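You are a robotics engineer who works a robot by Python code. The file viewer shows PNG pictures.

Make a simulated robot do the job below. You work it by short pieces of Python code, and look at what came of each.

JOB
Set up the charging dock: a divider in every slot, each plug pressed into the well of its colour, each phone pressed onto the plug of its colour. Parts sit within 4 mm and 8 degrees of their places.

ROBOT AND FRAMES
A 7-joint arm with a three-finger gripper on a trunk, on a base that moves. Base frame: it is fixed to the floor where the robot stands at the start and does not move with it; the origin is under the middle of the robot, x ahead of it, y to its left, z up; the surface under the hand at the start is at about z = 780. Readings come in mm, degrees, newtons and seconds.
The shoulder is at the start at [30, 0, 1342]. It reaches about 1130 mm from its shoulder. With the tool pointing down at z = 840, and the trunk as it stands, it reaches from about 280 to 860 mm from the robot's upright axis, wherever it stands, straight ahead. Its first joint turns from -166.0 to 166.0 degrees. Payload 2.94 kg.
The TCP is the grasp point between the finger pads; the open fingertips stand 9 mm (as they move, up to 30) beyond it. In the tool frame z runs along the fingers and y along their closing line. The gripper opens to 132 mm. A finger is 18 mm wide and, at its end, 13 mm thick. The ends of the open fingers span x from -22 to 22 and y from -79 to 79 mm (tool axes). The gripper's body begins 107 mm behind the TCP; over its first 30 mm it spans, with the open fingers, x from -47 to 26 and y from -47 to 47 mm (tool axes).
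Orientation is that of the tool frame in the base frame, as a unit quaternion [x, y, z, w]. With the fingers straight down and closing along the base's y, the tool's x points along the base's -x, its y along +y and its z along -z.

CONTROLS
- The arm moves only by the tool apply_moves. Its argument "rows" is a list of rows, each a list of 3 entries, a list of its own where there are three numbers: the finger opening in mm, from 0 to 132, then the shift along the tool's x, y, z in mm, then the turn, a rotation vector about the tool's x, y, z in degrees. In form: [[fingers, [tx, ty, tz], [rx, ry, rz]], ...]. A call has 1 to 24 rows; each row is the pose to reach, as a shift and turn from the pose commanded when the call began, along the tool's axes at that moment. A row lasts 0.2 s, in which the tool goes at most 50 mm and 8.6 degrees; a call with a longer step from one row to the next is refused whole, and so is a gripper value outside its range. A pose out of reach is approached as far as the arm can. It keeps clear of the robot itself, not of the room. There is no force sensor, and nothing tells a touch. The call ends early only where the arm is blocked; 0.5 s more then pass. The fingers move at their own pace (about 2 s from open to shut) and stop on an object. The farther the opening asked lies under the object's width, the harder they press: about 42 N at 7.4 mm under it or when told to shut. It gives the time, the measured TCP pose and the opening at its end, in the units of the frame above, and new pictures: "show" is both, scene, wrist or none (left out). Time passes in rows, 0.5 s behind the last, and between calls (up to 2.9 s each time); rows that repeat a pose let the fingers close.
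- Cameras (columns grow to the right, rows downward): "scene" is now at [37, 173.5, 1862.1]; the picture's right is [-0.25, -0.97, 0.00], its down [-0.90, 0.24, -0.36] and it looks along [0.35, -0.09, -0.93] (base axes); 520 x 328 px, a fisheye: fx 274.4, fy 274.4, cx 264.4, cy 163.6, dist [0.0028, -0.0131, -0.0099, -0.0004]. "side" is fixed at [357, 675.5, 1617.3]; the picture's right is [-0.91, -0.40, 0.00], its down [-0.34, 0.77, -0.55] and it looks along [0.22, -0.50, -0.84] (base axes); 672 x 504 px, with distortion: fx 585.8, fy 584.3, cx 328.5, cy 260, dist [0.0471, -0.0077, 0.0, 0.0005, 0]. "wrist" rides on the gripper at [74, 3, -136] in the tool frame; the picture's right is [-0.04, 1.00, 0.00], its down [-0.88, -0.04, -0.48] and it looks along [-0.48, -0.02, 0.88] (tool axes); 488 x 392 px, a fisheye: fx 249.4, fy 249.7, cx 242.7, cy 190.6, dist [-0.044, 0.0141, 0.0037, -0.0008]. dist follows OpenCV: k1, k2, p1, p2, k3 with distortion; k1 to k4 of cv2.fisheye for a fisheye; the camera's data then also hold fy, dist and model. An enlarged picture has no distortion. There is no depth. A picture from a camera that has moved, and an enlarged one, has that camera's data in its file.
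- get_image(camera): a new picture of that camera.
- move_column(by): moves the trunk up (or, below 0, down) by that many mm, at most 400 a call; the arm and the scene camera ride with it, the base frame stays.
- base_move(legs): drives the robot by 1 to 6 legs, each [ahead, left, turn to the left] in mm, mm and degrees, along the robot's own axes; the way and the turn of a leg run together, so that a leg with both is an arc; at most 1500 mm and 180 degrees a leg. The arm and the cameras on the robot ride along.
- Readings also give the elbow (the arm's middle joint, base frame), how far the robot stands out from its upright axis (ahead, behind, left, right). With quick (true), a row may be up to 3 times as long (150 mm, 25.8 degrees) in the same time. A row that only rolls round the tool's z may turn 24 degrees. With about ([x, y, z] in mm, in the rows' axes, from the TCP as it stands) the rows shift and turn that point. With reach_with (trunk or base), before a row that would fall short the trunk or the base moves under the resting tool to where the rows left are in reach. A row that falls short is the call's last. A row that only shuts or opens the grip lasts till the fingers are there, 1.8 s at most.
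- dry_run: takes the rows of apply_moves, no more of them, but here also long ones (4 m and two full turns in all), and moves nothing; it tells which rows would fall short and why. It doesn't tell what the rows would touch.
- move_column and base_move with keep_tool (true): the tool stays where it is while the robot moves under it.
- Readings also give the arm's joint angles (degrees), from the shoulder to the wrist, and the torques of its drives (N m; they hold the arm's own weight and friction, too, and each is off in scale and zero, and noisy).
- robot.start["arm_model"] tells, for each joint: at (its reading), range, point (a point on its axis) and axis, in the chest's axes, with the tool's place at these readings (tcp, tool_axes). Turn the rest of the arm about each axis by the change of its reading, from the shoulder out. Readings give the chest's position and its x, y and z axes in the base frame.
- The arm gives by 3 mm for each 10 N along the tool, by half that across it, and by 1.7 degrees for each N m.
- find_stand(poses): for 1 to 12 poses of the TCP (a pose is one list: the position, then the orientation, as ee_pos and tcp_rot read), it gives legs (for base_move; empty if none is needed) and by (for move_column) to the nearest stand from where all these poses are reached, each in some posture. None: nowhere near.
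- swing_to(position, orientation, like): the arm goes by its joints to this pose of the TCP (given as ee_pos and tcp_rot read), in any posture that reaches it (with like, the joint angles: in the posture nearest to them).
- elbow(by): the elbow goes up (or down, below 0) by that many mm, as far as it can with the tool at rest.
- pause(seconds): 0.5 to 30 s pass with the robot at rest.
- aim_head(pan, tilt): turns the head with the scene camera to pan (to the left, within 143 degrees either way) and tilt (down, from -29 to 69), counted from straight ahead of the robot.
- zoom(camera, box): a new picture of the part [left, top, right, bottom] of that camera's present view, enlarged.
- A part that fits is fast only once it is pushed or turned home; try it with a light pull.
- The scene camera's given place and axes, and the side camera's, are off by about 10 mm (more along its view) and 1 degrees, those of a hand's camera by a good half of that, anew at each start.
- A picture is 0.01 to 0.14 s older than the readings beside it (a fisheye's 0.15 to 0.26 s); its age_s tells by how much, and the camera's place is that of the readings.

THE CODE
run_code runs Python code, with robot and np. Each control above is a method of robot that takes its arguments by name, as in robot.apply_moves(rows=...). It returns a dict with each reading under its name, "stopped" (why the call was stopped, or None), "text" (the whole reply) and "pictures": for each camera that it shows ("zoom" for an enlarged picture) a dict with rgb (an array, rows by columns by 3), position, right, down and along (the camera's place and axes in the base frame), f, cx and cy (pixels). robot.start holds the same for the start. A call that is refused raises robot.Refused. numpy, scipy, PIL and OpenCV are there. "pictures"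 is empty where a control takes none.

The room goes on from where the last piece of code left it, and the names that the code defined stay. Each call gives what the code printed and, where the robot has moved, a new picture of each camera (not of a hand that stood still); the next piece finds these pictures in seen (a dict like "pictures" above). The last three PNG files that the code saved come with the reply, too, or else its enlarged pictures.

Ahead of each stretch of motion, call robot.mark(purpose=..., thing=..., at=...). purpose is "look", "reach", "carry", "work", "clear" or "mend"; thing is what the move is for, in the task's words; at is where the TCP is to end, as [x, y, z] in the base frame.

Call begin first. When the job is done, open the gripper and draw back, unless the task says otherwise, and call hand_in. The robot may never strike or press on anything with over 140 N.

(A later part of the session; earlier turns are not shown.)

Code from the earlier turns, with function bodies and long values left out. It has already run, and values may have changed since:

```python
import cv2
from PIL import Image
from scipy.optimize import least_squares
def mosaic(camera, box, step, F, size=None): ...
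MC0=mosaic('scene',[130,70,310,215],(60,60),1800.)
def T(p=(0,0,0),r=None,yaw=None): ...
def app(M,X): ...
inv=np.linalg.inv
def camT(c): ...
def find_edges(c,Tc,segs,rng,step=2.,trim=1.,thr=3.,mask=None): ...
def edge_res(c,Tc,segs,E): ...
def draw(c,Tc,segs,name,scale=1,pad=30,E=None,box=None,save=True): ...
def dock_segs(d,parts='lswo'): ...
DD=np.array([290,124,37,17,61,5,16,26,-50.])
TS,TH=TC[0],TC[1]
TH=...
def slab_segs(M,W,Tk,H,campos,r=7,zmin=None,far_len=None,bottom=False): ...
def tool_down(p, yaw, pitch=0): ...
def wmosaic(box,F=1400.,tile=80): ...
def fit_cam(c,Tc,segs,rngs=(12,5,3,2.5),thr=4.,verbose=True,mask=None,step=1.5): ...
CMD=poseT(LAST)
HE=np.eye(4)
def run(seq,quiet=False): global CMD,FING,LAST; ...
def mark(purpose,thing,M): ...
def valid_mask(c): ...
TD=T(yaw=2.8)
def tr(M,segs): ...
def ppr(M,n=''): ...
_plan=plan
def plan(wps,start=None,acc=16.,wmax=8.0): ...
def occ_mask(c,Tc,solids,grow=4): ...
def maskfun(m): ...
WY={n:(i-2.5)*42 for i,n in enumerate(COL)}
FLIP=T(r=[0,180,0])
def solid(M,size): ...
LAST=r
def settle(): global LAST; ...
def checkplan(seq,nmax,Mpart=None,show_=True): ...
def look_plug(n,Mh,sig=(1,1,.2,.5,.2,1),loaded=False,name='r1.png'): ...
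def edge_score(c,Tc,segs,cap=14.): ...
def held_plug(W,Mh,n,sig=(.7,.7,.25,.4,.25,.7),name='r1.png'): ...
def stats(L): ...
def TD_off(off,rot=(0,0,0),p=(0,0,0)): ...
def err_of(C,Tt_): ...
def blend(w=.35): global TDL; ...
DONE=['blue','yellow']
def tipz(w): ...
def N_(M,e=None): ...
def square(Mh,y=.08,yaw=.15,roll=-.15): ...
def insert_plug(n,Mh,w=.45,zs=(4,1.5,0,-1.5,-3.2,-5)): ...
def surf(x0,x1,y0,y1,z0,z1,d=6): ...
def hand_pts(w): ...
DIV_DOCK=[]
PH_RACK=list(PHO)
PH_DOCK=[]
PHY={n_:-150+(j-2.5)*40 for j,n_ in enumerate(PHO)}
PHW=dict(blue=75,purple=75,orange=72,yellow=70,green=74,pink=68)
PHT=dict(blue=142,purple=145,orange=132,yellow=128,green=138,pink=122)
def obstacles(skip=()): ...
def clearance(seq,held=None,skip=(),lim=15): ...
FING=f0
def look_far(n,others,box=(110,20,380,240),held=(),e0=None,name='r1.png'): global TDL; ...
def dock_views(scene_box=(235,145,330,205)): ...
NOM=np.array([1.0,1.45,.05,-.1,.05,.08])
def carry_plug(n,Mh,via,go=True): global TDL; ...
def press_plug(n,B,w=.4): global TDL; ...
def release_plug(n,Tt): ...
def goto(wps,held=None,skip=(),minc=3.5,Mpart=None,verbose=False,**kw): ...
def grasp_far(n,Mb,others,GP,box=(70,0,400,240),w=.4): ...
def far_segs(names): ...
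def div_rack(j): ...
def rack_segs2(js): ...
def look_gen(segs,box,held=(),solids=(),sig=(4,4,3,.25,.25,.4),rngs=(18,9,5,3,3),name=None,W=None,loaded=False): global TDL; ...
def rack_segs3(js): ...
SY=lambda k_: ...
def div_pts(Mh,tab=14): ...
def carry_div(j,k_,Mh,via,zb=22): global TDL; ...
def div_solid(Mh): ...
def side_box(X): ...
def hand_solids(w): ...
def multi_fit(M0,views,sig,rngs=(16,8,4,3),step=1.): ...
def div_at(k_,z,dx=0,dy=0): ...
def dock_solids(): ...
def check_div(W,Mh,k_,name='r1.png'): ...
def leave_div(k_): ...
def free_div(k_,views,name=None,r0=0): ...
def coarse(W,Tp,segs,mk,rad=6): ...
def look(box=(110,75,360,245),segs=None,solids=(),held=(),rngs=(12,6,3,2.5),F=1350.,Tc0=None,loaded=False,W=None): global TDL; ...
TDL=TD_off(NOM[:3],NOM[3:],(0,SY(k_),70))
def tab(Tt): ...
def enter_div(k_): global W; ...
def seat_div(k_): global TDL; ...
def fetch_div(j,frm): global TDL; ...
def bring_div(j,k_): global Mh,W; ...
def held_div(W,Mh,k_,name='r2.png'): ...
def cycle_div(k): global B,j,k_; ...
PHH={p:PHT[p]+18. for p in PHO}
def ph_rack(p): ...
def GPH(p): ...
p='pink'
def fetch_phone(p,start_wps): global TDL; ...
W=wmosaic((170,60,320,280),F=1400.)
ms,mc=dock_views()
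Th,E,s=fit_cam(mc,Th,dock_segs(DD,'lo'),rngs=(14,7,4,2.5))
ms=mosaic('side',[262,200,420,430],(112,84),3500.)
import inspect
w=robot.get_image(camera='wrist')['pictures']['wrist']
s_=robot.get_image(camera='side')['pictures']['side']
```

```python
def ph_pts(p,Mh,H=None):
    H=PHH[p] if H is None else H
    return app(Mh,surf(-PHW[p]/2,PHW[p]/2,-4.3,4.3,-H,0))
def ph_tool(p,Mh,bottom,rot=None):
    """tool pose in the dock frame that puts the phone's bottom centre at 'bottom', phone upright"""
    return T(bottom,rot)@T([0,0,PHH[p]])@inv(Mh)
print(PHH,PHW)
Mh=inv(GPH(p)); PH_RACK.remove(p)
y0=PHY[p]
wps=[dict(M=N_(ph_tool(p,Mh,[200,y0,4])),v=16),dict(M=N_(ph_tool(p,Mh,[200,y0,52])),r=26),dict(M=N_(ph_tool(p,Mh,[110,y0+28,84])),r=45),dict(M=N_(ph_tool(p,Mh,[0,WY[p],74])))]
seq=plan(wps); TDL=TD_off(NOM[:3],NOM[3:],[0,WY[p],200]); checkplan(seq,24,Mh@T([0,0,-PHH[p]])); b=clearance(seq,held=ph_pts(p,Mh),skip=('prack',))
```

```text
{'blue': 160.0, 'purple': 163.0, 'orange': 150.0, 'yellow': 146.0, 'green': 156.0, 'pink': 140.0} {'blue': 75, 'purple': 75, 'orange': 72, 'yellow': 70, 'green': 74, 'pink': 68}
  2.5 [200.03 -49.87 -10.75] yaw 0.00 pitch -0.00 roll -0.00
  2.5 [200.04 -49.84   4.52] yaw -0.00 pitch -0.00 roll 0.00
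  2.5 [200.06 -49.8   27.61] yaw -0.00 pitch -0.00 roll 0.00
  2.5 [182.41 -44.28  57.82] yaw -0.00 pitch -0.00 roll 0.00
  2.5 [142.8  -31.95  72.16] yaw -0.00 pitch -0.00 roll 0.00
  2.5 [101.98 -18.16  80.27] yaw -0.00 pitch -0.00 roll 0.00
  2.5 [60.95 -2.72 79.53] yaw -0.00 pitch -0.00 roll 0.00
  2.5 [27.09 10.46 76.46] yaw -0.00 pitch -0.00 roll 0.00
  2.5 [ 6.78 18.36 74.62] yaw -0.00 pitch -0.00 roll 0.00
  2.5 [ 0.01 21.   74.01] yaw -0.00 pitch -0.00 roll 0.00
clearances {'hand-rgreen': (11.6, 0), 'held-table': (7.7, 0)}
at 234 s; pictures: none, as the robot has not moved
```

```python
mark('carry','pink phone',N_(ph_tool(p,Mh,[0,WY[p],8])))
run(seq)
ms=mosaic('side',[int(v) for v in np.array(side_box(np.array([0,WY[p],150.])))+[0,-20,0,20]],(112,84),3500.)
Tt=inv(TDL)@CMD
segs=slab_segs(Tt@Mh,PHW[p],8.5,PHH[p],TS[:3,3],r=8)+[app(Tt@Mh,((-26,4.25,-PHH[p]),(26,4.25,-PHH[p])))]
draw(ms,TS,segs,'r1.png',1.5,pad=60)
```

```text
t 236.2 rows 10 stopped None w 8.1 read-cmd [ 0.4 -0.5 -2.5] [0.21 0.28 0.09] tq [0.51, -19.36, -21.63, -6.12, -0.02, -0.14, 0.23]
at 236 s; pictures: scene, wrist, side, r1.png
```

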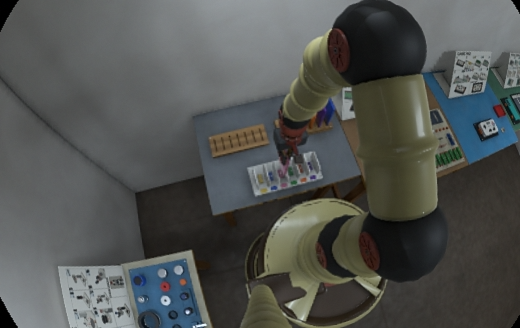

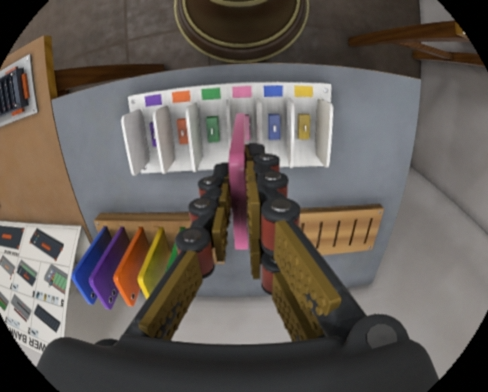

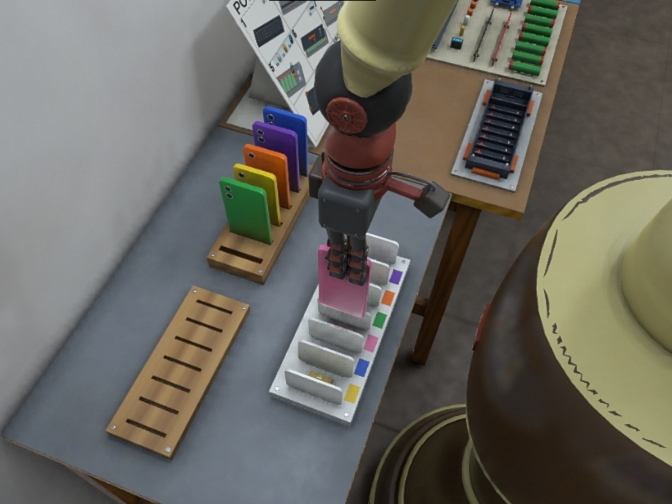

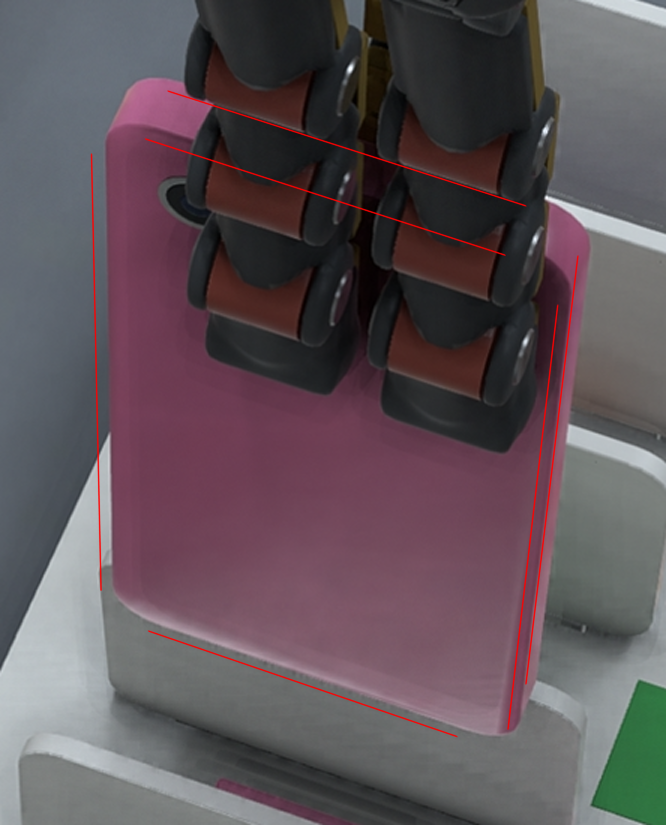

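```python
def ph_solid(p,Mh,g=1.5): return solid(Mh@T([0,0,g]),(PHW[p]+2*g,8.5+2*g,PHH[p]+2*g))
W,Tc,Tt=look(box=(120,70,350,260),held=[ph_solid(p,Mh)],solids=dock_solids())
ms=mosaic('side',[int(v) for v in np.array(side_box(np.array([0,WY[p],150.])))+[0,-20,0,20]],(112,84),3500.)
segs=slab_segs(Tt@Mh,PHW[p],8.5,PHH[p],TS[:3,3],r=8)+[app(Tt@Mh,((-26,4.25,-PHH[p]),(26,4.25,-PHH[p])))]
draw(ms,TS,segs,'r1.png',1.5,pad=60)
draw(W,Tc,W['segs'],'r2.png',1.,E=W['E'],pad=60)
draw(W,HE,slab_segs(Mh,PHW[p],8.5,PHH[p],HE[:3,3],r=8),'r3.png',1.5,pad=90)
```

```text
cam fit n 607 inl 607 med 0.11
tool [-10.06  20.92 207.06] yaw -0.10 pitch -0.27 roll -0.21
  off plan [-1.06 -0.08  1.06] rot(tool) [0.21 0.27 0.1 ] cam-read [-0.6 -0.2 -1.6]
at 237 s; pictures: scene, wrist, side, r1.png, r2.png, r3.png
```

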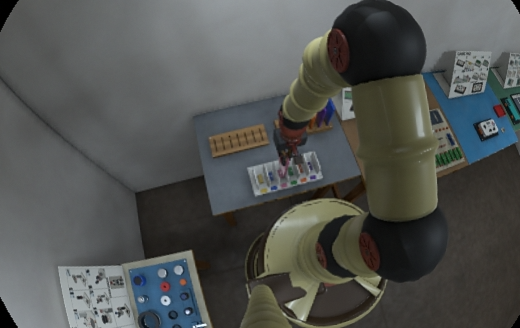

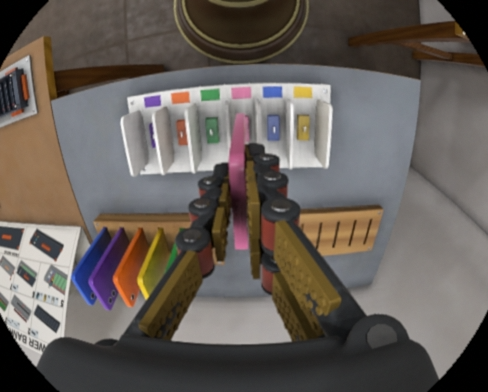

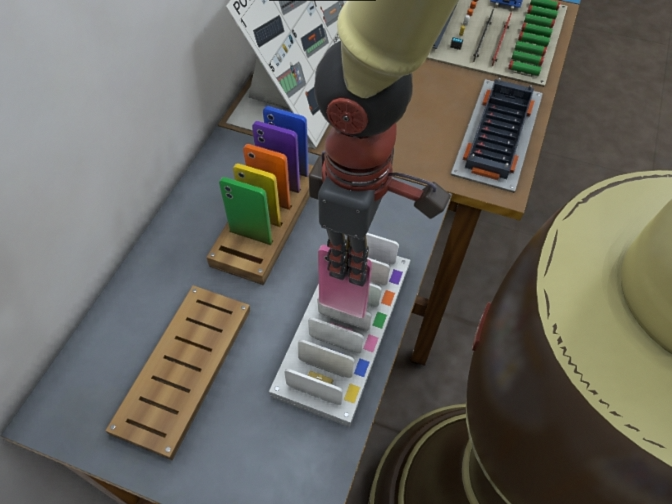

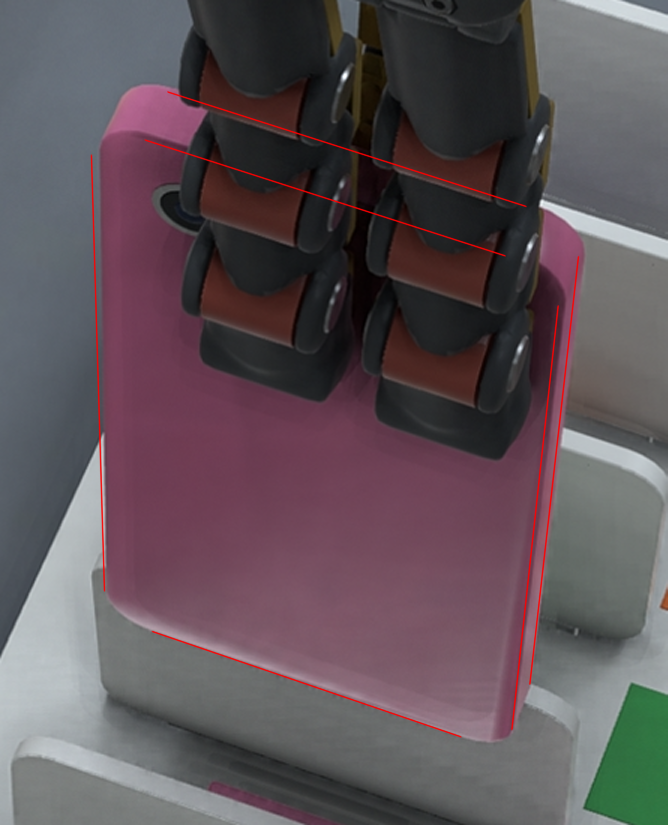

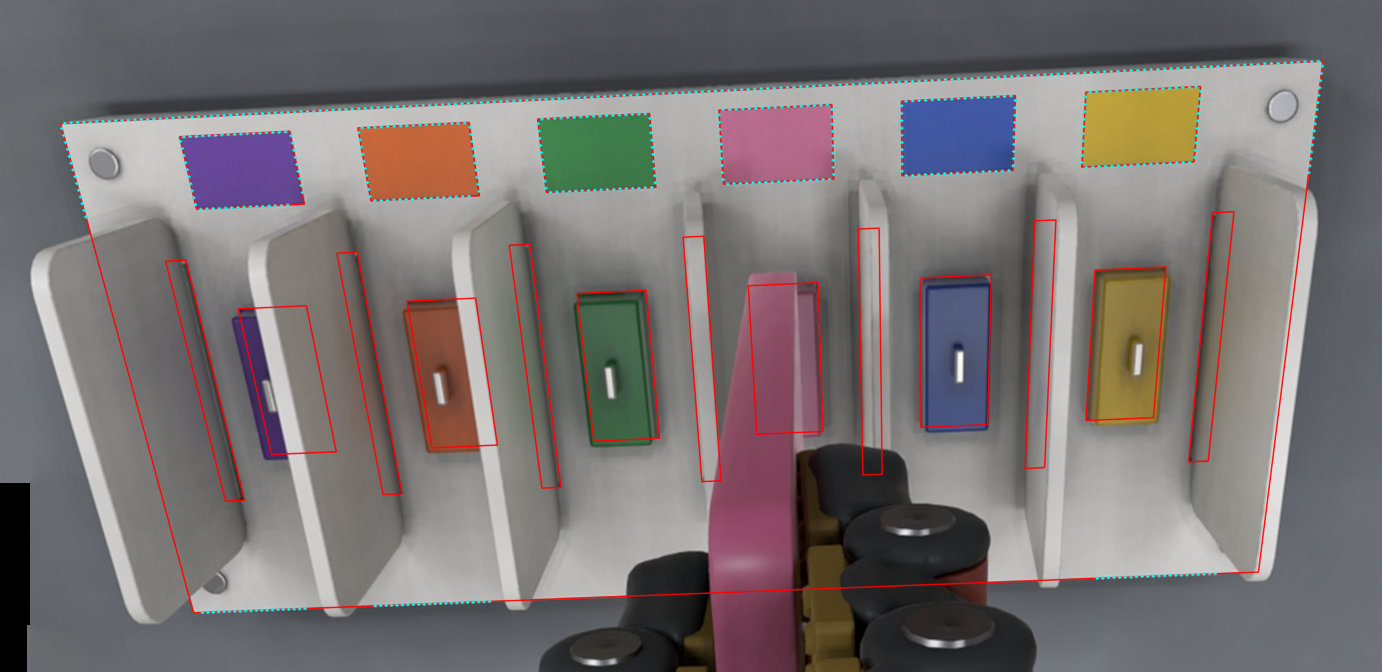

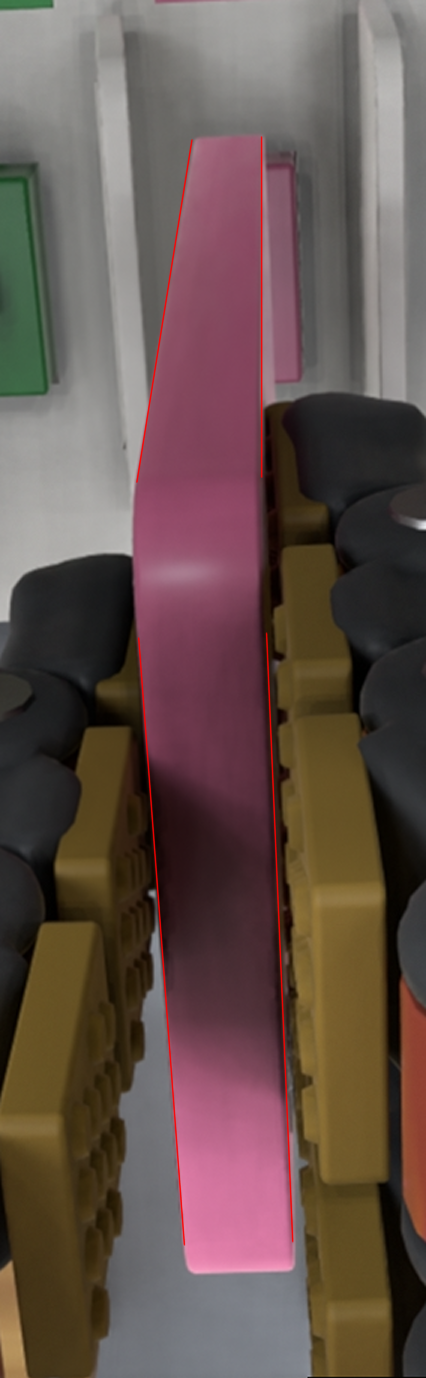

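```python
def arc(cx,cz,r,a0,a1,y,n=5):
    a=np.radians(np.linspace(a0,a1,n+1)); P=np.c_[cx+r*np.cos(a),np.full(n+1,y),cz+r*np.sin(a)]; return [(P[i],P[i+1]) for i in range(n)]
def ph_side_segs(Wd,H,Tk=8.5,r=8,low=True):
    h=Tk/2; s=[((Wd/2,h,-r),(Wd/2,h,-H+r)),((-Wd/2,-h,-r),(-Wd/2,-h,-H+r)),((-Wd/2+r,-h,0),(Wd/2-r,-h,0))]
    s+=arc(-Wd/2+r,-r,r,90,180,-h)+arc(Wd/2-r,-r,r,60,90,-h,2)
    if low: s+=[((-Wd/2+r,h,-H),(Wd/2-r,h,-H))]+arc(Wd/2-r,-H+r,r,270,360,h)
    return s
def tangent(c,cx,cz,r,side):
    d=np.array([c[0]-cx,c[2]-cz]); L=np.linalg.norm(d); a=np.arctan2(d[1],d[0])+side*np.arccos(r/L); return cx+r*np.cos(a),cz+r*np.sin(a)
def ph_wrist_segs(Wd,H,c,Tk=8.5,r=8):
    h=Tk/2; s=[]
    for sy in (h,-h): s+=[((-Wd/2,sy,-r),(-Wd/2,sy,-H+r))]
    s+=[((-Wd/2+r,-h,0),(Wd/2-r,-h,0)),((Wd/2-25,h,0),(Wd/2-r,h,0))]
    x,z=tangent(c,-Wd/2+r,-H+r,r,1); s+=[((x,-h+.8,z),(x,h-.8,z))]
    x,z=tangent(c,Wd/2-r,-r,r,-1); s+=[((x,-h+.8,z),(x,h-.8,z))]
    return s
def ph_fit(p,Mh0,W,ms,Tt,free=(.5,.8,.15,1.),name='r1.png',hide=(),sig=(1.5,.15,1.5,.3,.5,.25),rngs=(12,6,3.5,3)):
    Ts=inv(Tt)@TS
    m1=maskfun(occ_mask(ms,Ts,[S for i,S in enumerate(hand_solids(8.1)) if i not in (6,7,8)],3)|occ_mask(ms,TS,hide,4)); v1=valid_mask(ms)
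    d0=np.array([PHW[p],PHH[p],PHK.get(p,8.5),PHR]); x=np.zeros(10); sg=np.r_[sig,free]
    def model(y):
        M=Mh0@T([0,0,-30])@T(y[:3],y[3:6])@T([0,0,30]); Wd,H,Tk,r=d0+y[6:]
        return M,[tr(M,ph_side_segs(Wd,H,Tk,r)),tr(M,ph_wrist_segs(Wd,H,app(inv(M),HE[:3,3]),Tk,r))]
    V=[(ms,Ts,lambda U:m1(U)&v1(U),1.),(W,HE,None,.7)]
    for rng in rngs:
        S=model(x)[1]; Es=[find_edges(c,t,s,max(2.5,rng*kk),step=.7,trim=.3,thr=2.,mask=m) for (c,t,m,kk),s in zip(V,S)]; cs=max(.5,rng/6)
        wts=[np.ones(len(Es[0][0])),np.where(Es[1][0]>=4,2.,.6)]
        g=lambda y:[edge_res(c,t,s,E) for (c,t,m,kk),s,E in zip(V,model(y)[1],Es)]
        def f(y):
            r=np.concatenate(g(y)); return np.r_[np.concatenate(wts)*np.sign(r)*cs*np.sqrt(np.log1p((r/cs)**2)),2*y/sg]
        x=least_squares(f,x).x
    M,S=model(x); d=d0+x[6:]; R=g(x)
    print('dx',x[:6].round(2),'W,H,Tk,r',d.round(2),'inl',[(int((abs(r)<.8).sum()),len(r)) for r in R])
    print(' wrist seg res',[(i,int((Es[1][0]==i).sum()),round(float(np.median(R[1][Es[1][0]==i])),2)) for i in np.unique(Es[1][0])])
    print(' side seg res',[(int(i),int((Es[0][0]==i).sum()),round(float(np.median(R[0][Es[0][0]==i])),2)) for i in np.unique(Es[0][0]) if (Es[0][0]==i).sum()>9])
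    ppr(FLIP@M,'phone top in hand'); ppr(Tt@M@T([0,0,-d[1]]),'phone bottom in dock')
    if name:
        a=draw(ms,Ts,S[0],'',1.6,E=Es[0],pad=40,save=False); b=draw(W,HE,S[1],'',1.,E=Es[1],pad=70,save=False)
        H_=max(a.shape[0],b.shape[0]); pad=lambda im:np.pad(im,((0,H_-im.shape[0]),(0,0),(0,0))); Image.fromarray(np.hstack([pad(a),pad(b)])).save(name)
    return M,d
PHK={}; PHR=8.
W=wmosaic((200,90,280,265),F=1350.)
Mh1,d=ph_fit(p,Mh,W,ms,Tt,free=(2,3,.5,2))
```

```text
dx [ 0.01 -0.04 -0.02  0.1  -0.33  0.25] W,H,Tk,r [ 65.78 139.2    8.68   7.03] inl [(418, 434), (335, 412)]
 wrist seg res [(np.int64(0), 138, 0.04), (np.int64(1), 175, -0.2), (np.int64(2), 73, -1.0), (np.int64(3), 15, 0.03), (np.int64(4), 1, -1.07), (np.int64(5), 10, 0.01)]
 side seg res [(0, 180, 0.02), (1, 165, 0.01), (10, 75, -0.03)]
phone top in hand [ 8.84 -0.09  7.98] yaw 0.24 pitch 0.33 roll 0.10
phone bottom in dock [-1.03 20.57 75.81] yaw 0.15 pitch 0.06 roll -0.11
at 237 s; pictures: r1.png
```

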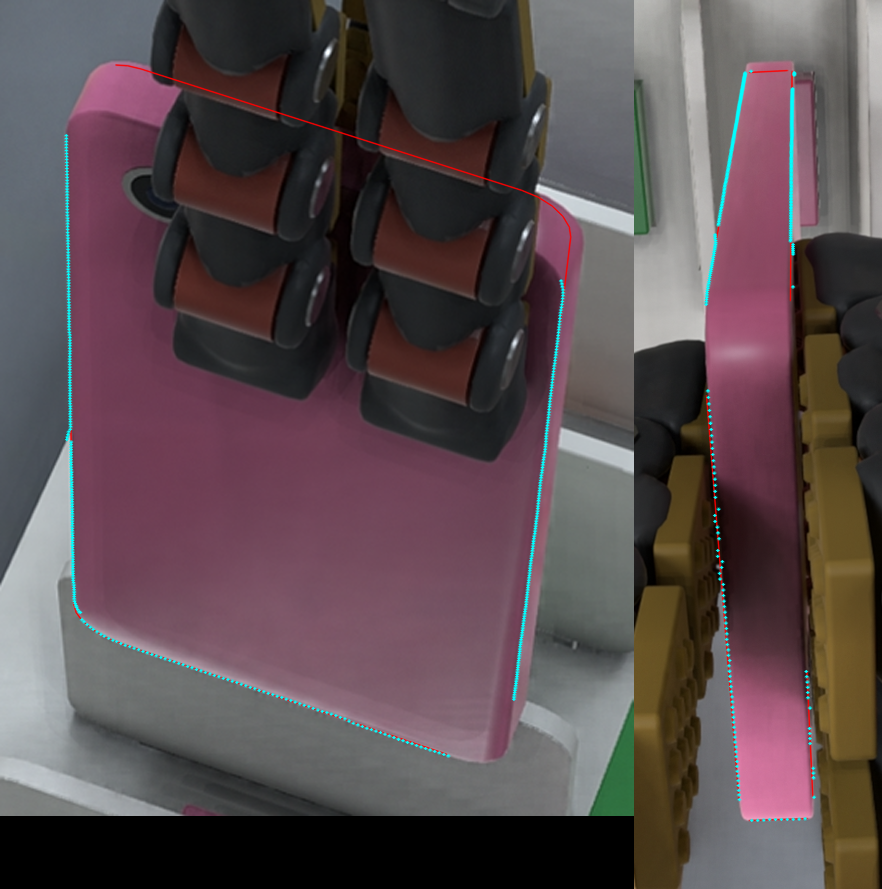

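```python
import io,contextlib
def ph_side_segs(Wd,H,Tk=8.5,r=8,low=True):
    h=Tk/2; s=[((Wd/2,h,-r),(Wd/2,h,-H+r)),((-Wd/2,-h,-r),(-Wd/2,-h,-H+r)),((-Wd/2,h,-r),(-Wd/2,h,-H+r)),((-Wd/2+r,h,-H),(Wd/2-r,h,-H))]
    s+=arc(-Wd/2+r,-r,r,110,180,-h,4)+arc(Wd/2-r,-r,r,70,90,-h,1)+arc(Wd/2-r,-r,r,0,90,h,4)+[((Wd/2-r-5,h,0),(Wd/2-r,h,0)),((Wd/2-r-5,-h,0),(Wd/2-r,-h,0))]
    s+=arc(Wd/2-r,-H+r,r,270,360,h)+arc(-Wd/2+r,-H+r,r,235,270,h,2)
    return s
def ph_fit(p,Mh0,W,ms,Tt,free=(.5,.8,.15,1.),name='r1.png',hide=(),sig=(1.5,.15,1.5,.3,.5,.25),rngs=(6,4,3,2.5),starts=((0,0),(-1,0),(1,0),(0,1.5),(0,-1.5),(-1,-1.5),(1,1.5),(-1,1.5),(1,-1.5)),use_side=True):
    Ts=inv(Tt)@TS
    hs=[S for i,S in enumerate(hand_solids(8.1)) if i not in (6,7,8)]
    hs=[S-np.array([1,0,0])*np.sign(S[:,0]-S[:,0].mean())[:,None]*2 for S in hs]
    m1=maskfun(occ_mask(ms,Ts,hs,2)|occ_mask(ms,TS,hide,4)); v1=valid_mask(ms)
    d0=np.array([PHW[p],PHH[p],PHK.get(p,8.5),PHR]); sg=np.r_[sig,free]
    def model(y):
        M=Mh0@T([0,0,-30])@T(y[:3],y[3:6])@T([0,0,30]); Wd,H,Tk,r=d0+y[6:]
        return M,[tr(M,ph_side_segs(Wd,H,Tk,r)),tr(M,ph_wrist_segs(Wd,H,app(inv(M),HE[:3,3]),Tk,r))]
    V=[(ms,Ts,lambda U:m1(U)&v1(U),1.),(W,HE,None,1.)]; best=None
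    for dx,dz_ in starts:
        x=np.zeros(10); x[0]=dx; x[2]=dz_
        for rng in rngs:
            S=model(x)[1]; Es=[find_edges(c,t,s,max(2.5,rng*kk),step=.8,trim=.3,thr=2.,mask=m) for (c,t,m,kk),s in zip(V,S)]; cs=max(.5,rng/6)
            wts=[np.where(Es[0][0]==2,.3,np.where(Es[0][0]<4,.7,1.5)),np.where(Es[1][0]>=4,2.5,.6)]
            g=lambda y:[edge_res(c,t,s,E) for (c,t,m,kk),s,E in zip(V,model(y)[1],Es)]
            def f(y):
                r=np.concatenate(g(y)); return np.r_[np.concatenate(wts)*np.sign(r)*cs*np.sqrt(np.log1p((r/cs)**2)),2*y/sg]
            x=least_squares(f,x,max_nfev=15).x
        R=g(x); sc=sum((w_**2*(abs(r)<.8)).sum() for w_,r in zip(wts,R))
        if best is None or sc>best[0]: best=(sc,x,Es,R)
    sc,x,Es,R=best; M,S=model(x); d=d0+x[6:]
    print('dx',x[:6].round(2),'W,H,Tk,r',d.round(2),'inl',[(int((abs(r)<.8).sum()),len(r)) for r in R])
    print(' wrist seg res',[(int(i),int((Es[1][0]==i).sum()),round(float(np.median(R[1][Es[1][0]==i])),2)) for i in np.unique(Es[1][0])])
    print(' side seg res',[(int(i),int((Es[0][0]==i).sum()),round(float(np.median(R[0][Es[0][0]==i])),2)) for i in np.unique(Es[0][0]) if (Es[0][0]==i).sum()>3])
    ppr(FLIP@M,'phone top in hand'); ppr(Tt@M@T([0,0,-d[1]]),'phone bottom in dock')
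    if name:
        a=draw(ms,Ts,S[0],'',1.6,E=Es[0],pad=40,save=False); b=draw(W,HE,S[1],'',1.2,E=Es[1],pad=70,save=False)
        H_=max(a.shape[0],b.shape[0]); pad=lambda im:np.pad(im,((0,H_-im.shape[0]),(0,0),(0,0))); Image.fromarray(np.hstack([pad(a),pad(b)])).save(name)
    return M,d
Mh1,d=ph_fit(p,Mh,W,ms,Tt,free=(1,3,.5,2))
```

```text
dx [-0.9   0.05  1.46  0.16 -0.32  0.01] W,H,Tk,r [ 67.73 140.76   8.35   8.08] inl [(552, 581), (307, 365)]
 wrist seg res [(0, 124, 0.04), (1, 153, -0.06), (2, 61, -0.22), (3, 19, 1.4), (4, 8, 0.08)]
 side seg res [(0, 156, -0.03), (1, 156, -0.1), (2, 156, -0.56), (3, 64, 0.04), (9, 4, -0.1), (10, 4, -0.22), (11, 4, -0.35), (12, 4, -0.31)]
phone top in hand [ 7.93 -0.03  9.46] yaw 0.01 pitch 0.32 roll 0.16
phone bottom in dock [-1.95 20.78 75.73] yaw -0.09 pitch 0.06 roll -0.05
at 237 s; pictures: r1.png
```

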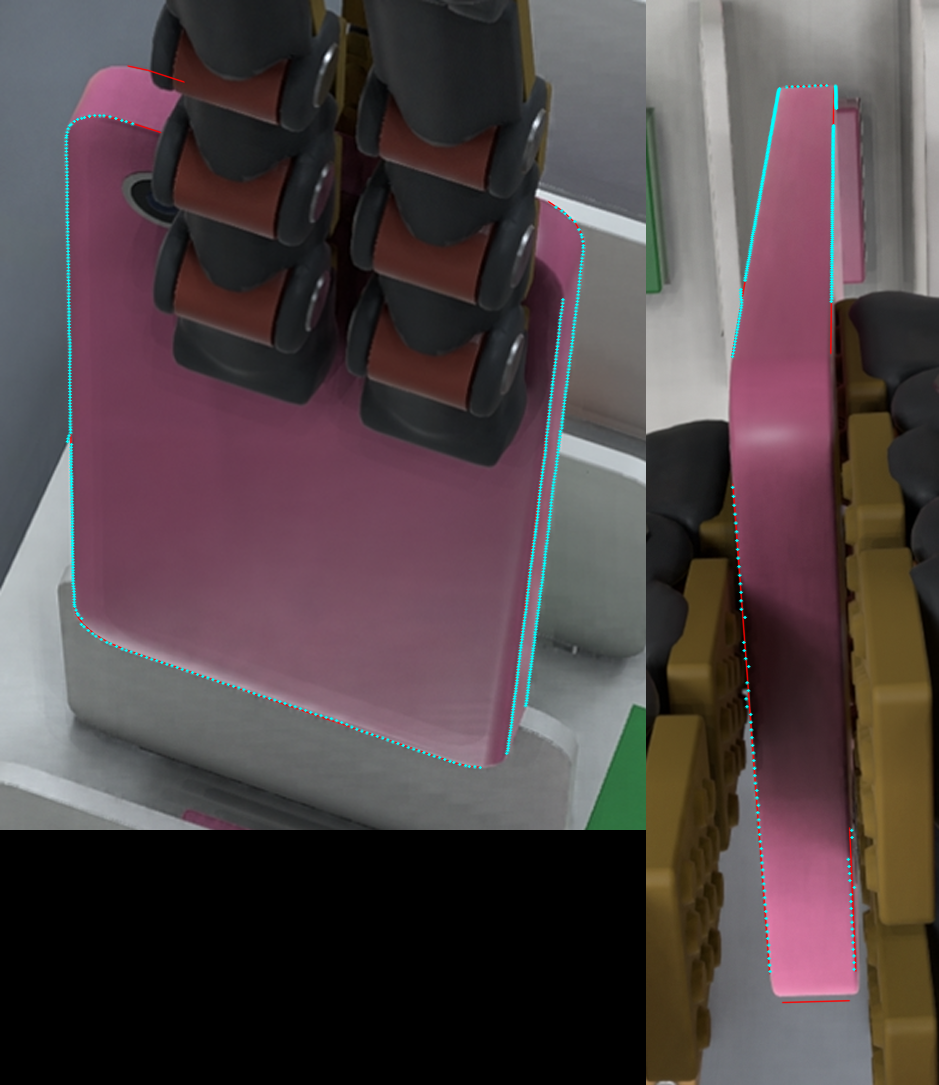

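```python
PLG={'purple':(-0.06,-105.12),'orange':(-0.08,-63.32),'green':(0.11,-21.5),'pink':(0.13,20.95),'blue':(0.0,62.65),'yellow':(0.1,105.0)}
Mb=Mh1@T([0,0,-d[1]])   # phone bottom in the tool frame
Mh=Mb@T([0,0,PHH[p]]); PHR=8.
blend(.35)
tx,ty=PLG[p]
mark('carry','pink phone',TDL@T([tx,ty,7.6])@inv(Mb))
goto([dict(M=TDL@T([tx,ty,40])@inv(Mb),v=22),dict(M=TDL@T([tx,ty,18])@inv(Mb),v=9)],held=ph_pts(p,Mh),minc=2.5,Mpart=Mb,verbose=True,acc=10.)
W,Tc,Tt=look(box=(105,60,365,265),held=[ph_solid(p,Mh)],solids=dock_solids())
ms=mosaic('side',[int(v) for v in np.array(side_box(np.array([0,WY[p],95.])))+[0,-20,0,20]],(112,84),3500.)
ppr(Tt@Mb,'bottom by the earlier fit')
Mh2,d=ph_fit(p,Mh,W,ms,Tt,free=(.3,.05,.3,.2),hide=dock_solids()[6+4:],starts=((0,0),(0,-1),(0,1)))
```

```text
error now [-0.06  1.37  1.12 -0.31  0.32 -0.02] used [ 0.63  1.42  0.42 -0.17  0.14  0.05]
  2.5 [-0.73 21.12 70.15] yaw -0.02 pitch 0.20 roll 0.07
  2.5 [-0.31 21.04 55.4 ] yaw -0.01 pitch 0.10 roll 0.04
  2.5 [ 0.11 20.95 40.76] yaw -0.00 pitch 0.00 roll 0.00
  2.5 [ 0.13 20.95 31.8 ] yaw 0.00 pitch -0.00 roll -0.00
  2.5 [ 0.13 20.95 22.87] yaw 0.00 pitch -0.00 roll -0.00
  2.5 [ 0.13 20.95 18.  ] yaw 0.00 pitch -0.00 roll -0.00
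clearances {'held-div4': (14.1, 2), 'held-tonguepink': (3.6, 5), 'held-plugpink': (9.6, 5)}
t 238.2 rows 6 stopped None w 8.1 read-cmd [-0.1 -1.3 -1.8] [ 0.01 -0.06  0.11] tq [0.18, -21.17, -21.47, -4.29, -0.08, -0.16, 0.32]
cam fit n 596 inl 592 med 0.15
tool [ -7.59  20.27 148.74] yaw -0.12 pitch -0.09 roll -0.19
  off plan [ 0.26 -0.69 -0.6 ] rot(tool) [ 0.04 -0.23  0.11] cam-read [-0.4  0.2 -2.2]
bottom by the earlier fit [ 0.92 20.17 17.43] yaw -0.11 pitch 0.23 roll -0.04
dx [ 0.61 -0.1  -0.98  0.06  0.22  0.04] W,H,Tk,r [ 67.84 140.     8.43   7.97] inl [(447, 469), (294, 346)]
 wrist seg res [(0, 94, 0.1), (1, 155, -0.07), (2, 61, -0.03), (3, 20, 1.21), (4, 8, -0.06), (5, 8, -0.03)]
 side seg res [(0, 145, -0.01), (1, 155, 0.13), (2, 146, -0.26), (9, 4, -1.09)]
phone top in hand [ 8.67 -0.16  7.72] yaw 0.05 pitch 0.10 roll 0.22
phone bottom in dock [ 1.1  20.18 16.45] yaw -0.06 pitch 0.01 roll 0.02
at 239 s; pictures: scene, wrist, side, r1.png
```

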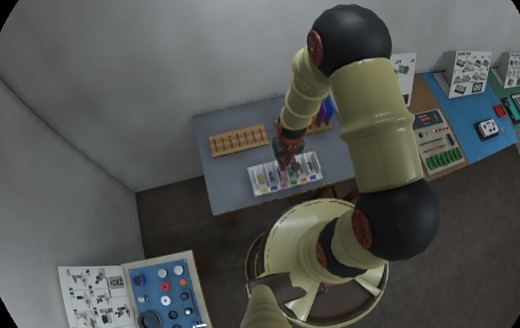

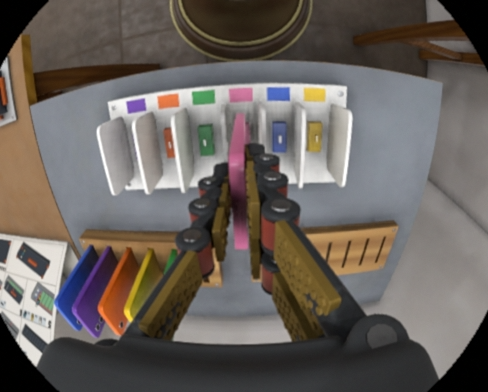

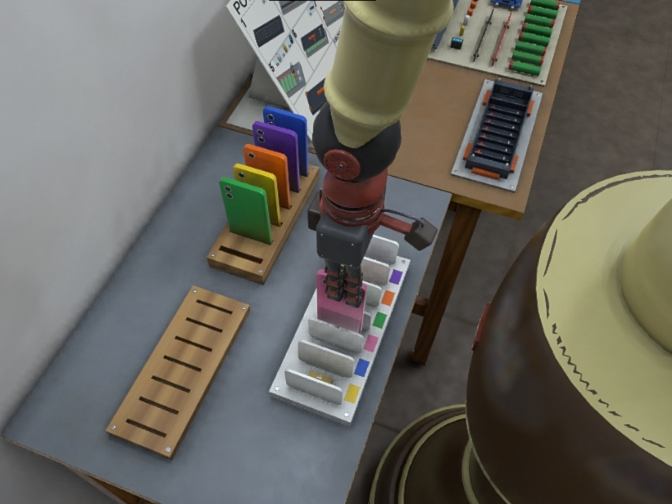

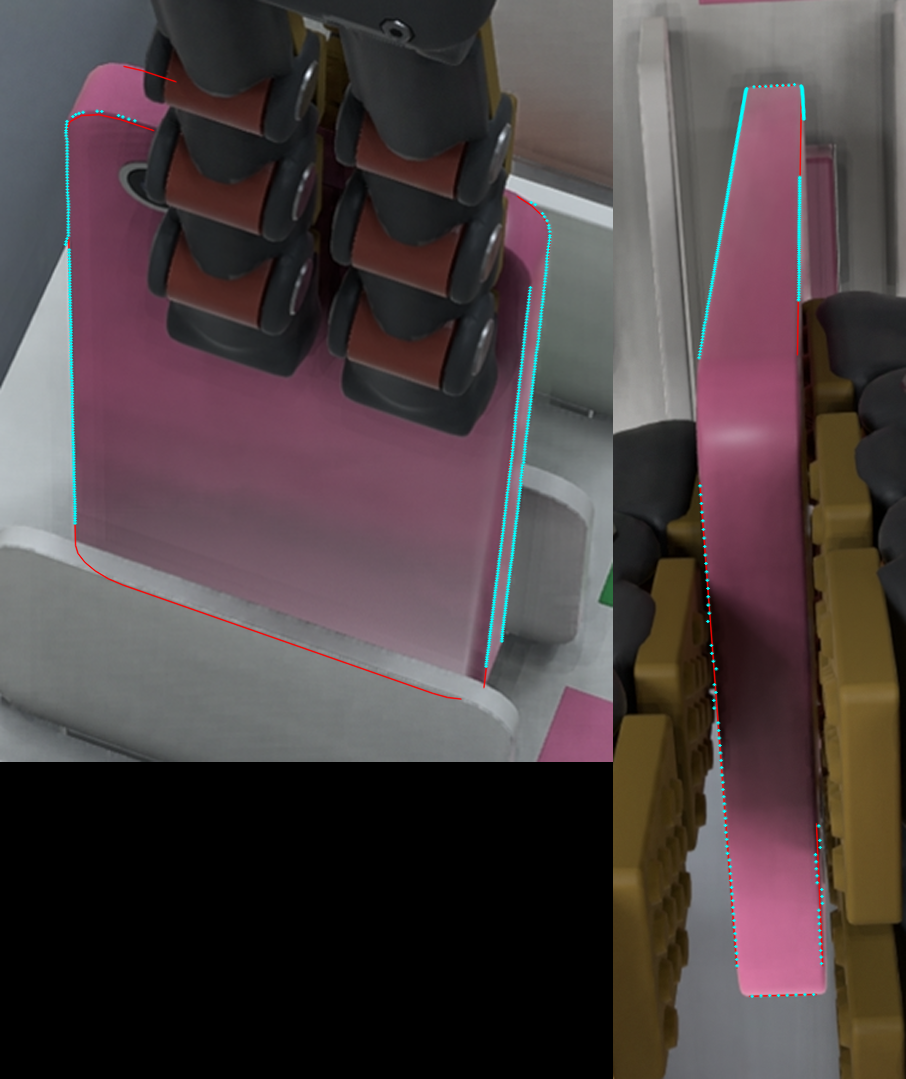

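```python
Mh=Mh2; Mb=Mh@T([0,0,-PHH[p]+.4])
blend(.6)
mark('work','pink phone',TDL@T([tx,ty,7.6])@inv(Mb))
z0=(inv(TDL)@CMD@Mb)[2,3]; print(z0)
zs=[16.4,15.6,14.5,13.2,11.8,10.4,9.0]
run([(2.5,TDL@T([tx,ty,z])@inv(Mb)) for z in zs])
W,Tc,Tt=look(box=(105,60,365,265),held=[ph_solid(p,Mh)],solids=dock_solids(),loaded=True)
ms=mosaic('side',[int(v) for v in np.array(side_box(np.array([0,WY[p],95.])))+[0,-20,0,20]],(112,84),3500.)
ppr(Tt@Mb,'bottom by the earlier fit')
Mh3,d=ph_fit(p,Mh,W,ms,Tt,free=(.3,.05,.3,.2),hide=dock_solids()[6+4:],starts=((0,0),(0,-1),(0,1)))
```

```text
error now [ 0.75  0.56 -0.18 -0.21 -0.09 -0.06] used [ 0.85  0.92 -0.09 -0.17 -0.03 -0.  ]
16.936536066998656
t 240.3 rows 7 stopped None w 8.1 read-cmd [-0.5 -0.6 -1.9] [ 0.06 -0.01  0.12] tq [0.01, -20.9, -21.09, -3.71, -0.13, -0.12, 0.32]
cam fit n 601 inl 600 med 0.14
tool [ -8.75  21.67 141.89] yaw -0.12 pitch -0.10 roll -0.20
  off plan [-0.19  0.58  1.  ] rot(tool) [-0.02  0.    0.07] cam-read [-0.7  0.3 -1.2]
bottom by the earlier fit [-0.06 21.56 10.  ] yaw -0.07 pitch 0.00 roll 0.02
dx [-0.11 -0.05  0.14 -0.01 -0.05 -0.1 ] W,H,Tk,r [ 67.89 140.     8.38   8.03] inl [(418, 450), (279, 341)]
 wrist seg res [(0, 97, 0.18), (1, 150, -0.03), (2, 62, -0.23), (3, 16, 0.45), (4, 8, 0.0), (5, 8, -0.06)]
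 side seg res [(0, 134, 0.0), (1, 155, 0.04), (2, 134, -0.38), (9, 4, -1.45), (11, 4, -1.44), (12, 4, -1.24)]
phone top in hand [ 8.53 -0.2   7.86] yaw -0.05 pitch 0.15 roll 0.20
phone bottom in dock [-0.08 21.49  9.73] yaw -0.16 pitch 0.05 roll 0.00
at 241 s; pictures: scene, wrist, side, r1.png
```

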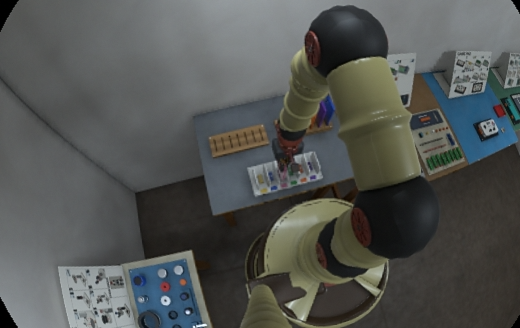

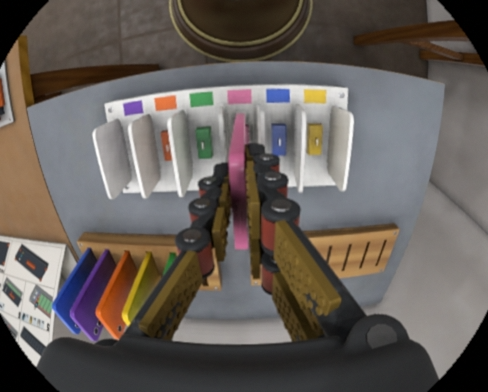

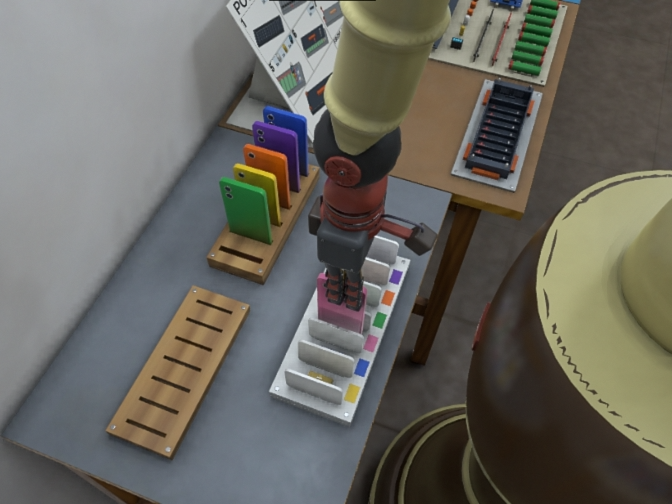

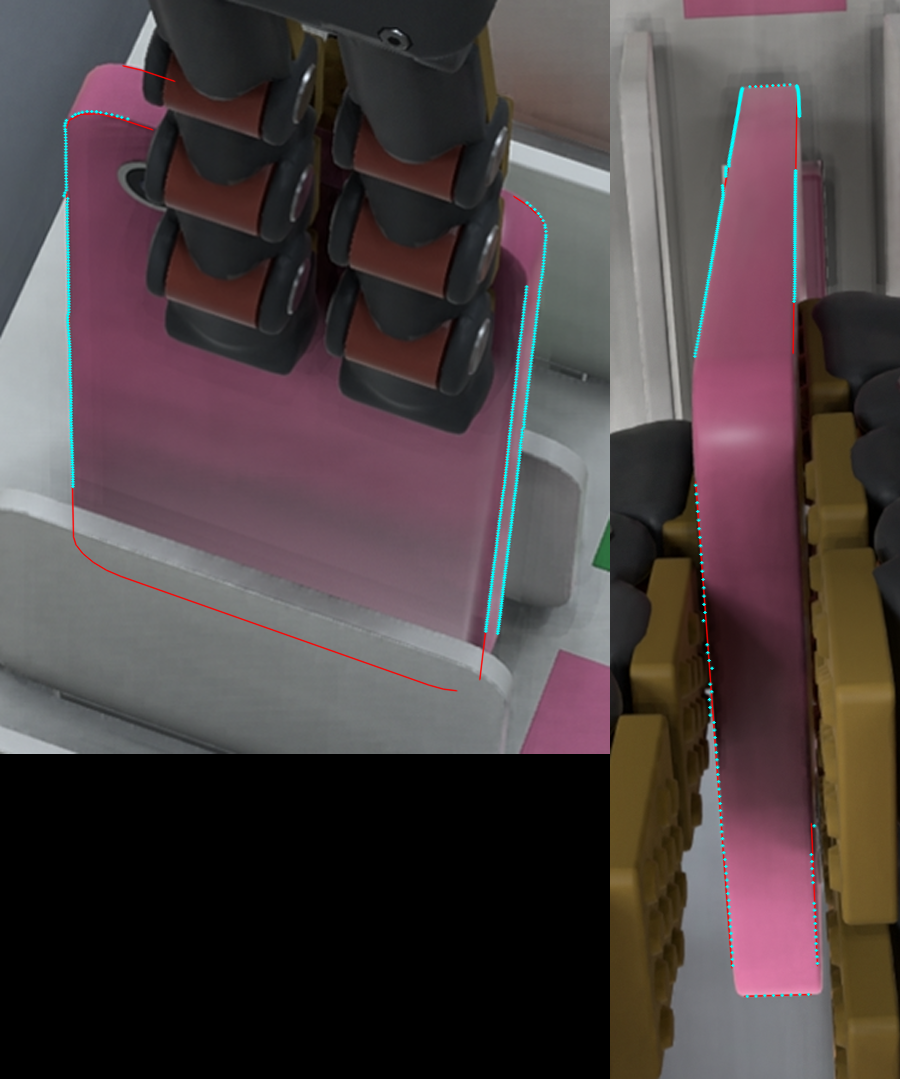

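```python
def ph_check(name='r1.png',loaded=True,Mh0=None):
    global W,Tc,Tt,ms
    Mh0=Mh if Mh0 is None else Mh0
    W,Tc,Tt=look(box=(105,60,365,265),held=[ph_solid(p,Mh0)],solids=dock_solids(),loaded=loaded)
    ms=mosaic('side',[int(v) for v in np.array(side_box(app(Tt@Mh0,[0,0,-PHH[p]/2+5])))+[0,-22,0,22]],(112,84),3500.)
    ppr(Tt@Mh0@T([0,0,-PHH[p]]),'bottom if it has not moved in the hand')
    hide=[S for S in dock_solids() if S[:,1].mean()>WY[p]+10]
    return ph_fit(p,Mh0,W,ms,Tt,free=(.3,.05,.3,.2),hide=hide,starts=((0,0),(0,-1),(0,1.2),(0,2.4)),name=name)[0]
run([(2.5,TDL@T([tx,ty+.1,z])@inv(Mb)) for z in [7.2,5.2,3.2,1.6,.6]])
Mh3=ph_check()
```

```text
t 241.9 rows 5 stopped None w 8.1 read-cmd [ 0.9 -0.6 -7.7] [0.17 0.11 0.  ] tq [0.57, -14.63, -15.89, -3.94, 0.1, -0.93, 0.24]
cam fit n 598 inl 597 med 0.14
tool [ -8.25  21.61 140.19] yaw -0.13 pitch -0.28 roll -0.32
  off plan [0.31 0.42 7.7 ] rot(tool) [0.1  0.18 0.08] cam-read [ 0.8  0.2 -0.1]
bottom if it has not moved in the hand [ 0.01 21.23  7.88] yaw -0.08 pitch -0.18 roll -0.10
dx [-0.15 -0.    0.22 -0.1  -0.05 -0.07] W,H,Tk,r [ 67.86 140.     8.42   8.05] inl [(408, 447), (252, 354)]
 wrist seg res [(0, 119, 1.51), (1, 149, -0.03), (2, 58, -0.13), (3, 12, -2.11), (4, 8, 0.04), (5, 8, -0.06)]
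 side seg res [(0, 133, -0.02), (1, 155, 0.01), (2, 133, -0.45), (9, 4, -1.12), (10, 4, -1.38), (12, 4, -1.52)]
phone top in hand [ 8.49 -0.11  7.94] yaw -0.02 pitch 0.15 roll 0.12
phone bottom in dock [-0.05 21.03  8.1 ] yaw -0.15 pitch -0.13 roll -0.20
at 242 s; pictures: scene, wrist, side, r1.png
```

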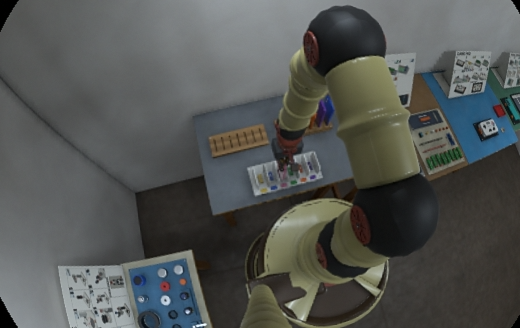

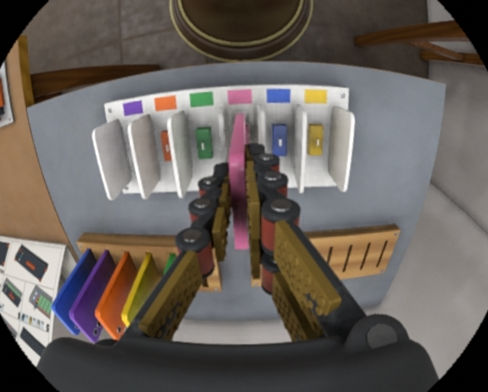

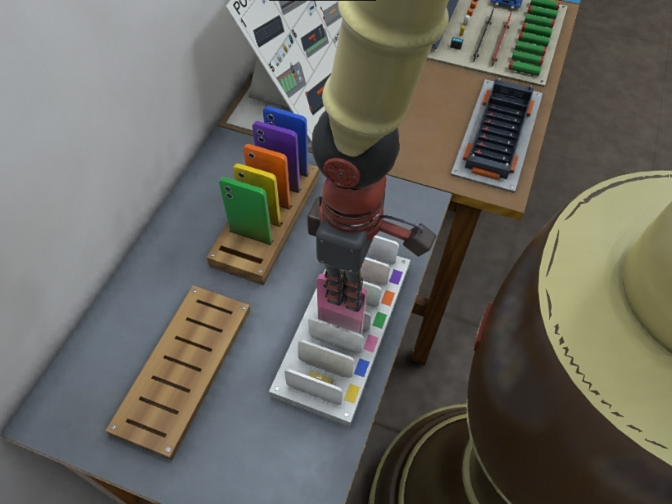

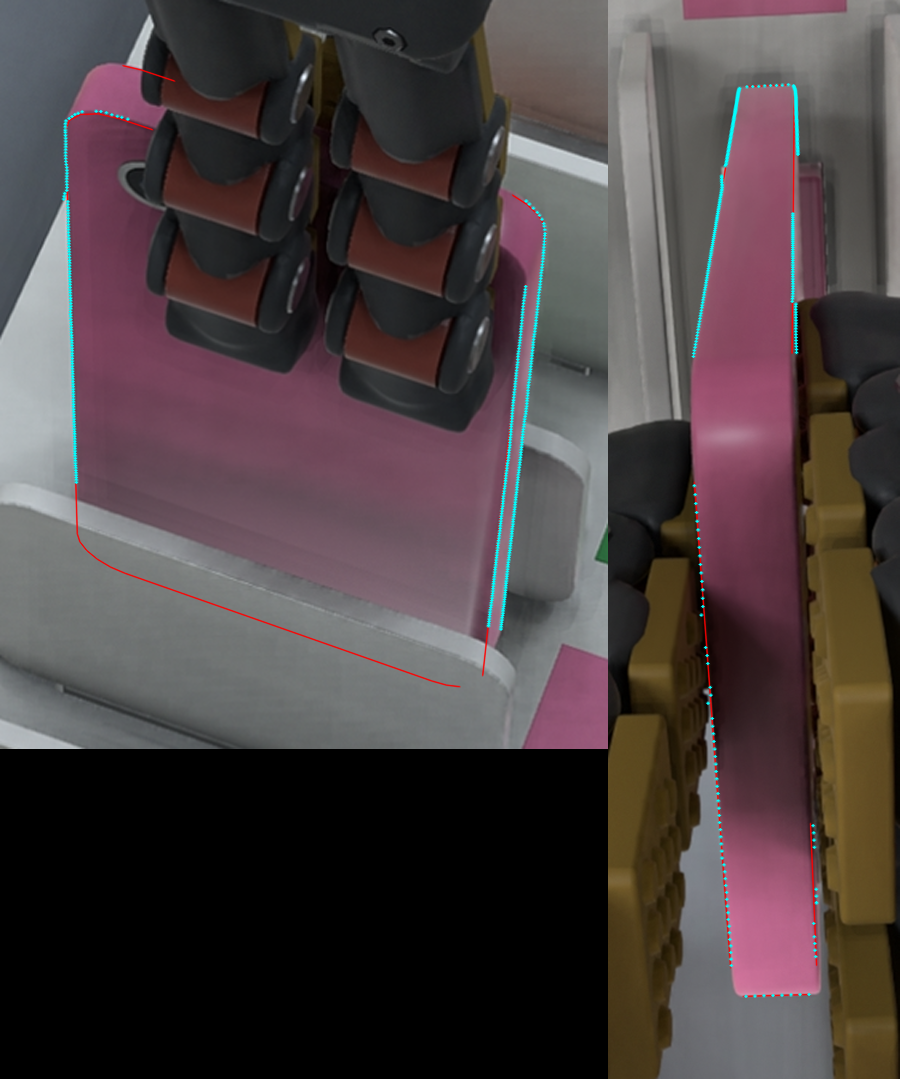

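```python
run([(2.5,TDL@T([tx,ty+.1,z])@inv(Mb)) for z in [4.5,8.,10.4]])
Mh3=ph_check(name=None)
```

```text
t 243.6 rows 3 stopped None w 8.1 read-cmd [ 1.5  0.7 -1.3] [ 0.18 -0.24  0.12] tq [1.01, -19.73, -21.26, -3.87, 0.08, 0.11, 0.31]
cam fit n 601 inl 598 med 0.14
tool [ -9.3   22.04 143.39] yaw -0.14 pitch -0.03 roll -0.27
  off plan [-0.75  0.85  1.1 ] rot(tool) [ 0.05 -0.07  0.09] cam-read [ 0.5 -0.6 -0.2]
bottom if it has not moved in the hand [-0.46 21.77 11.12] yaw -0.09 pitch 0.07 roll -0.05
dx [-0.41 -0.03  0.56 -0.14 -0.15 -0.16] W,H,Tk,r [ 67.88 140.     8.35   8.14] inl [(352, 436), (267, 335)]
 wrist seg res [(0, 96, 0.28), (1, 150, 0.01), (2, 58, -0.26), (3, 15, 0.28), (4, 8, 0.19), (5, 8, -0.09)]
 side seg res [(0, 120, 0.06), (1, 154, -0.15), (2, 135, -0.77), (9, 4, -1.5), (11, 4, -0.99), (12, 4, -0.46)]
phone top in hand [ 8.18 -0.12  8.28] yaw -0.11 pitch 0.24 roll 0.07
phone bottom in dock [-0.59 21.47 11.68] yaw -0.26 pitch 0.22 roll -0.19
at 244 s; pictures: scene, wrist, side, 1359_zoom.png, 1360_zoom.png, 1361_zoom.png
```

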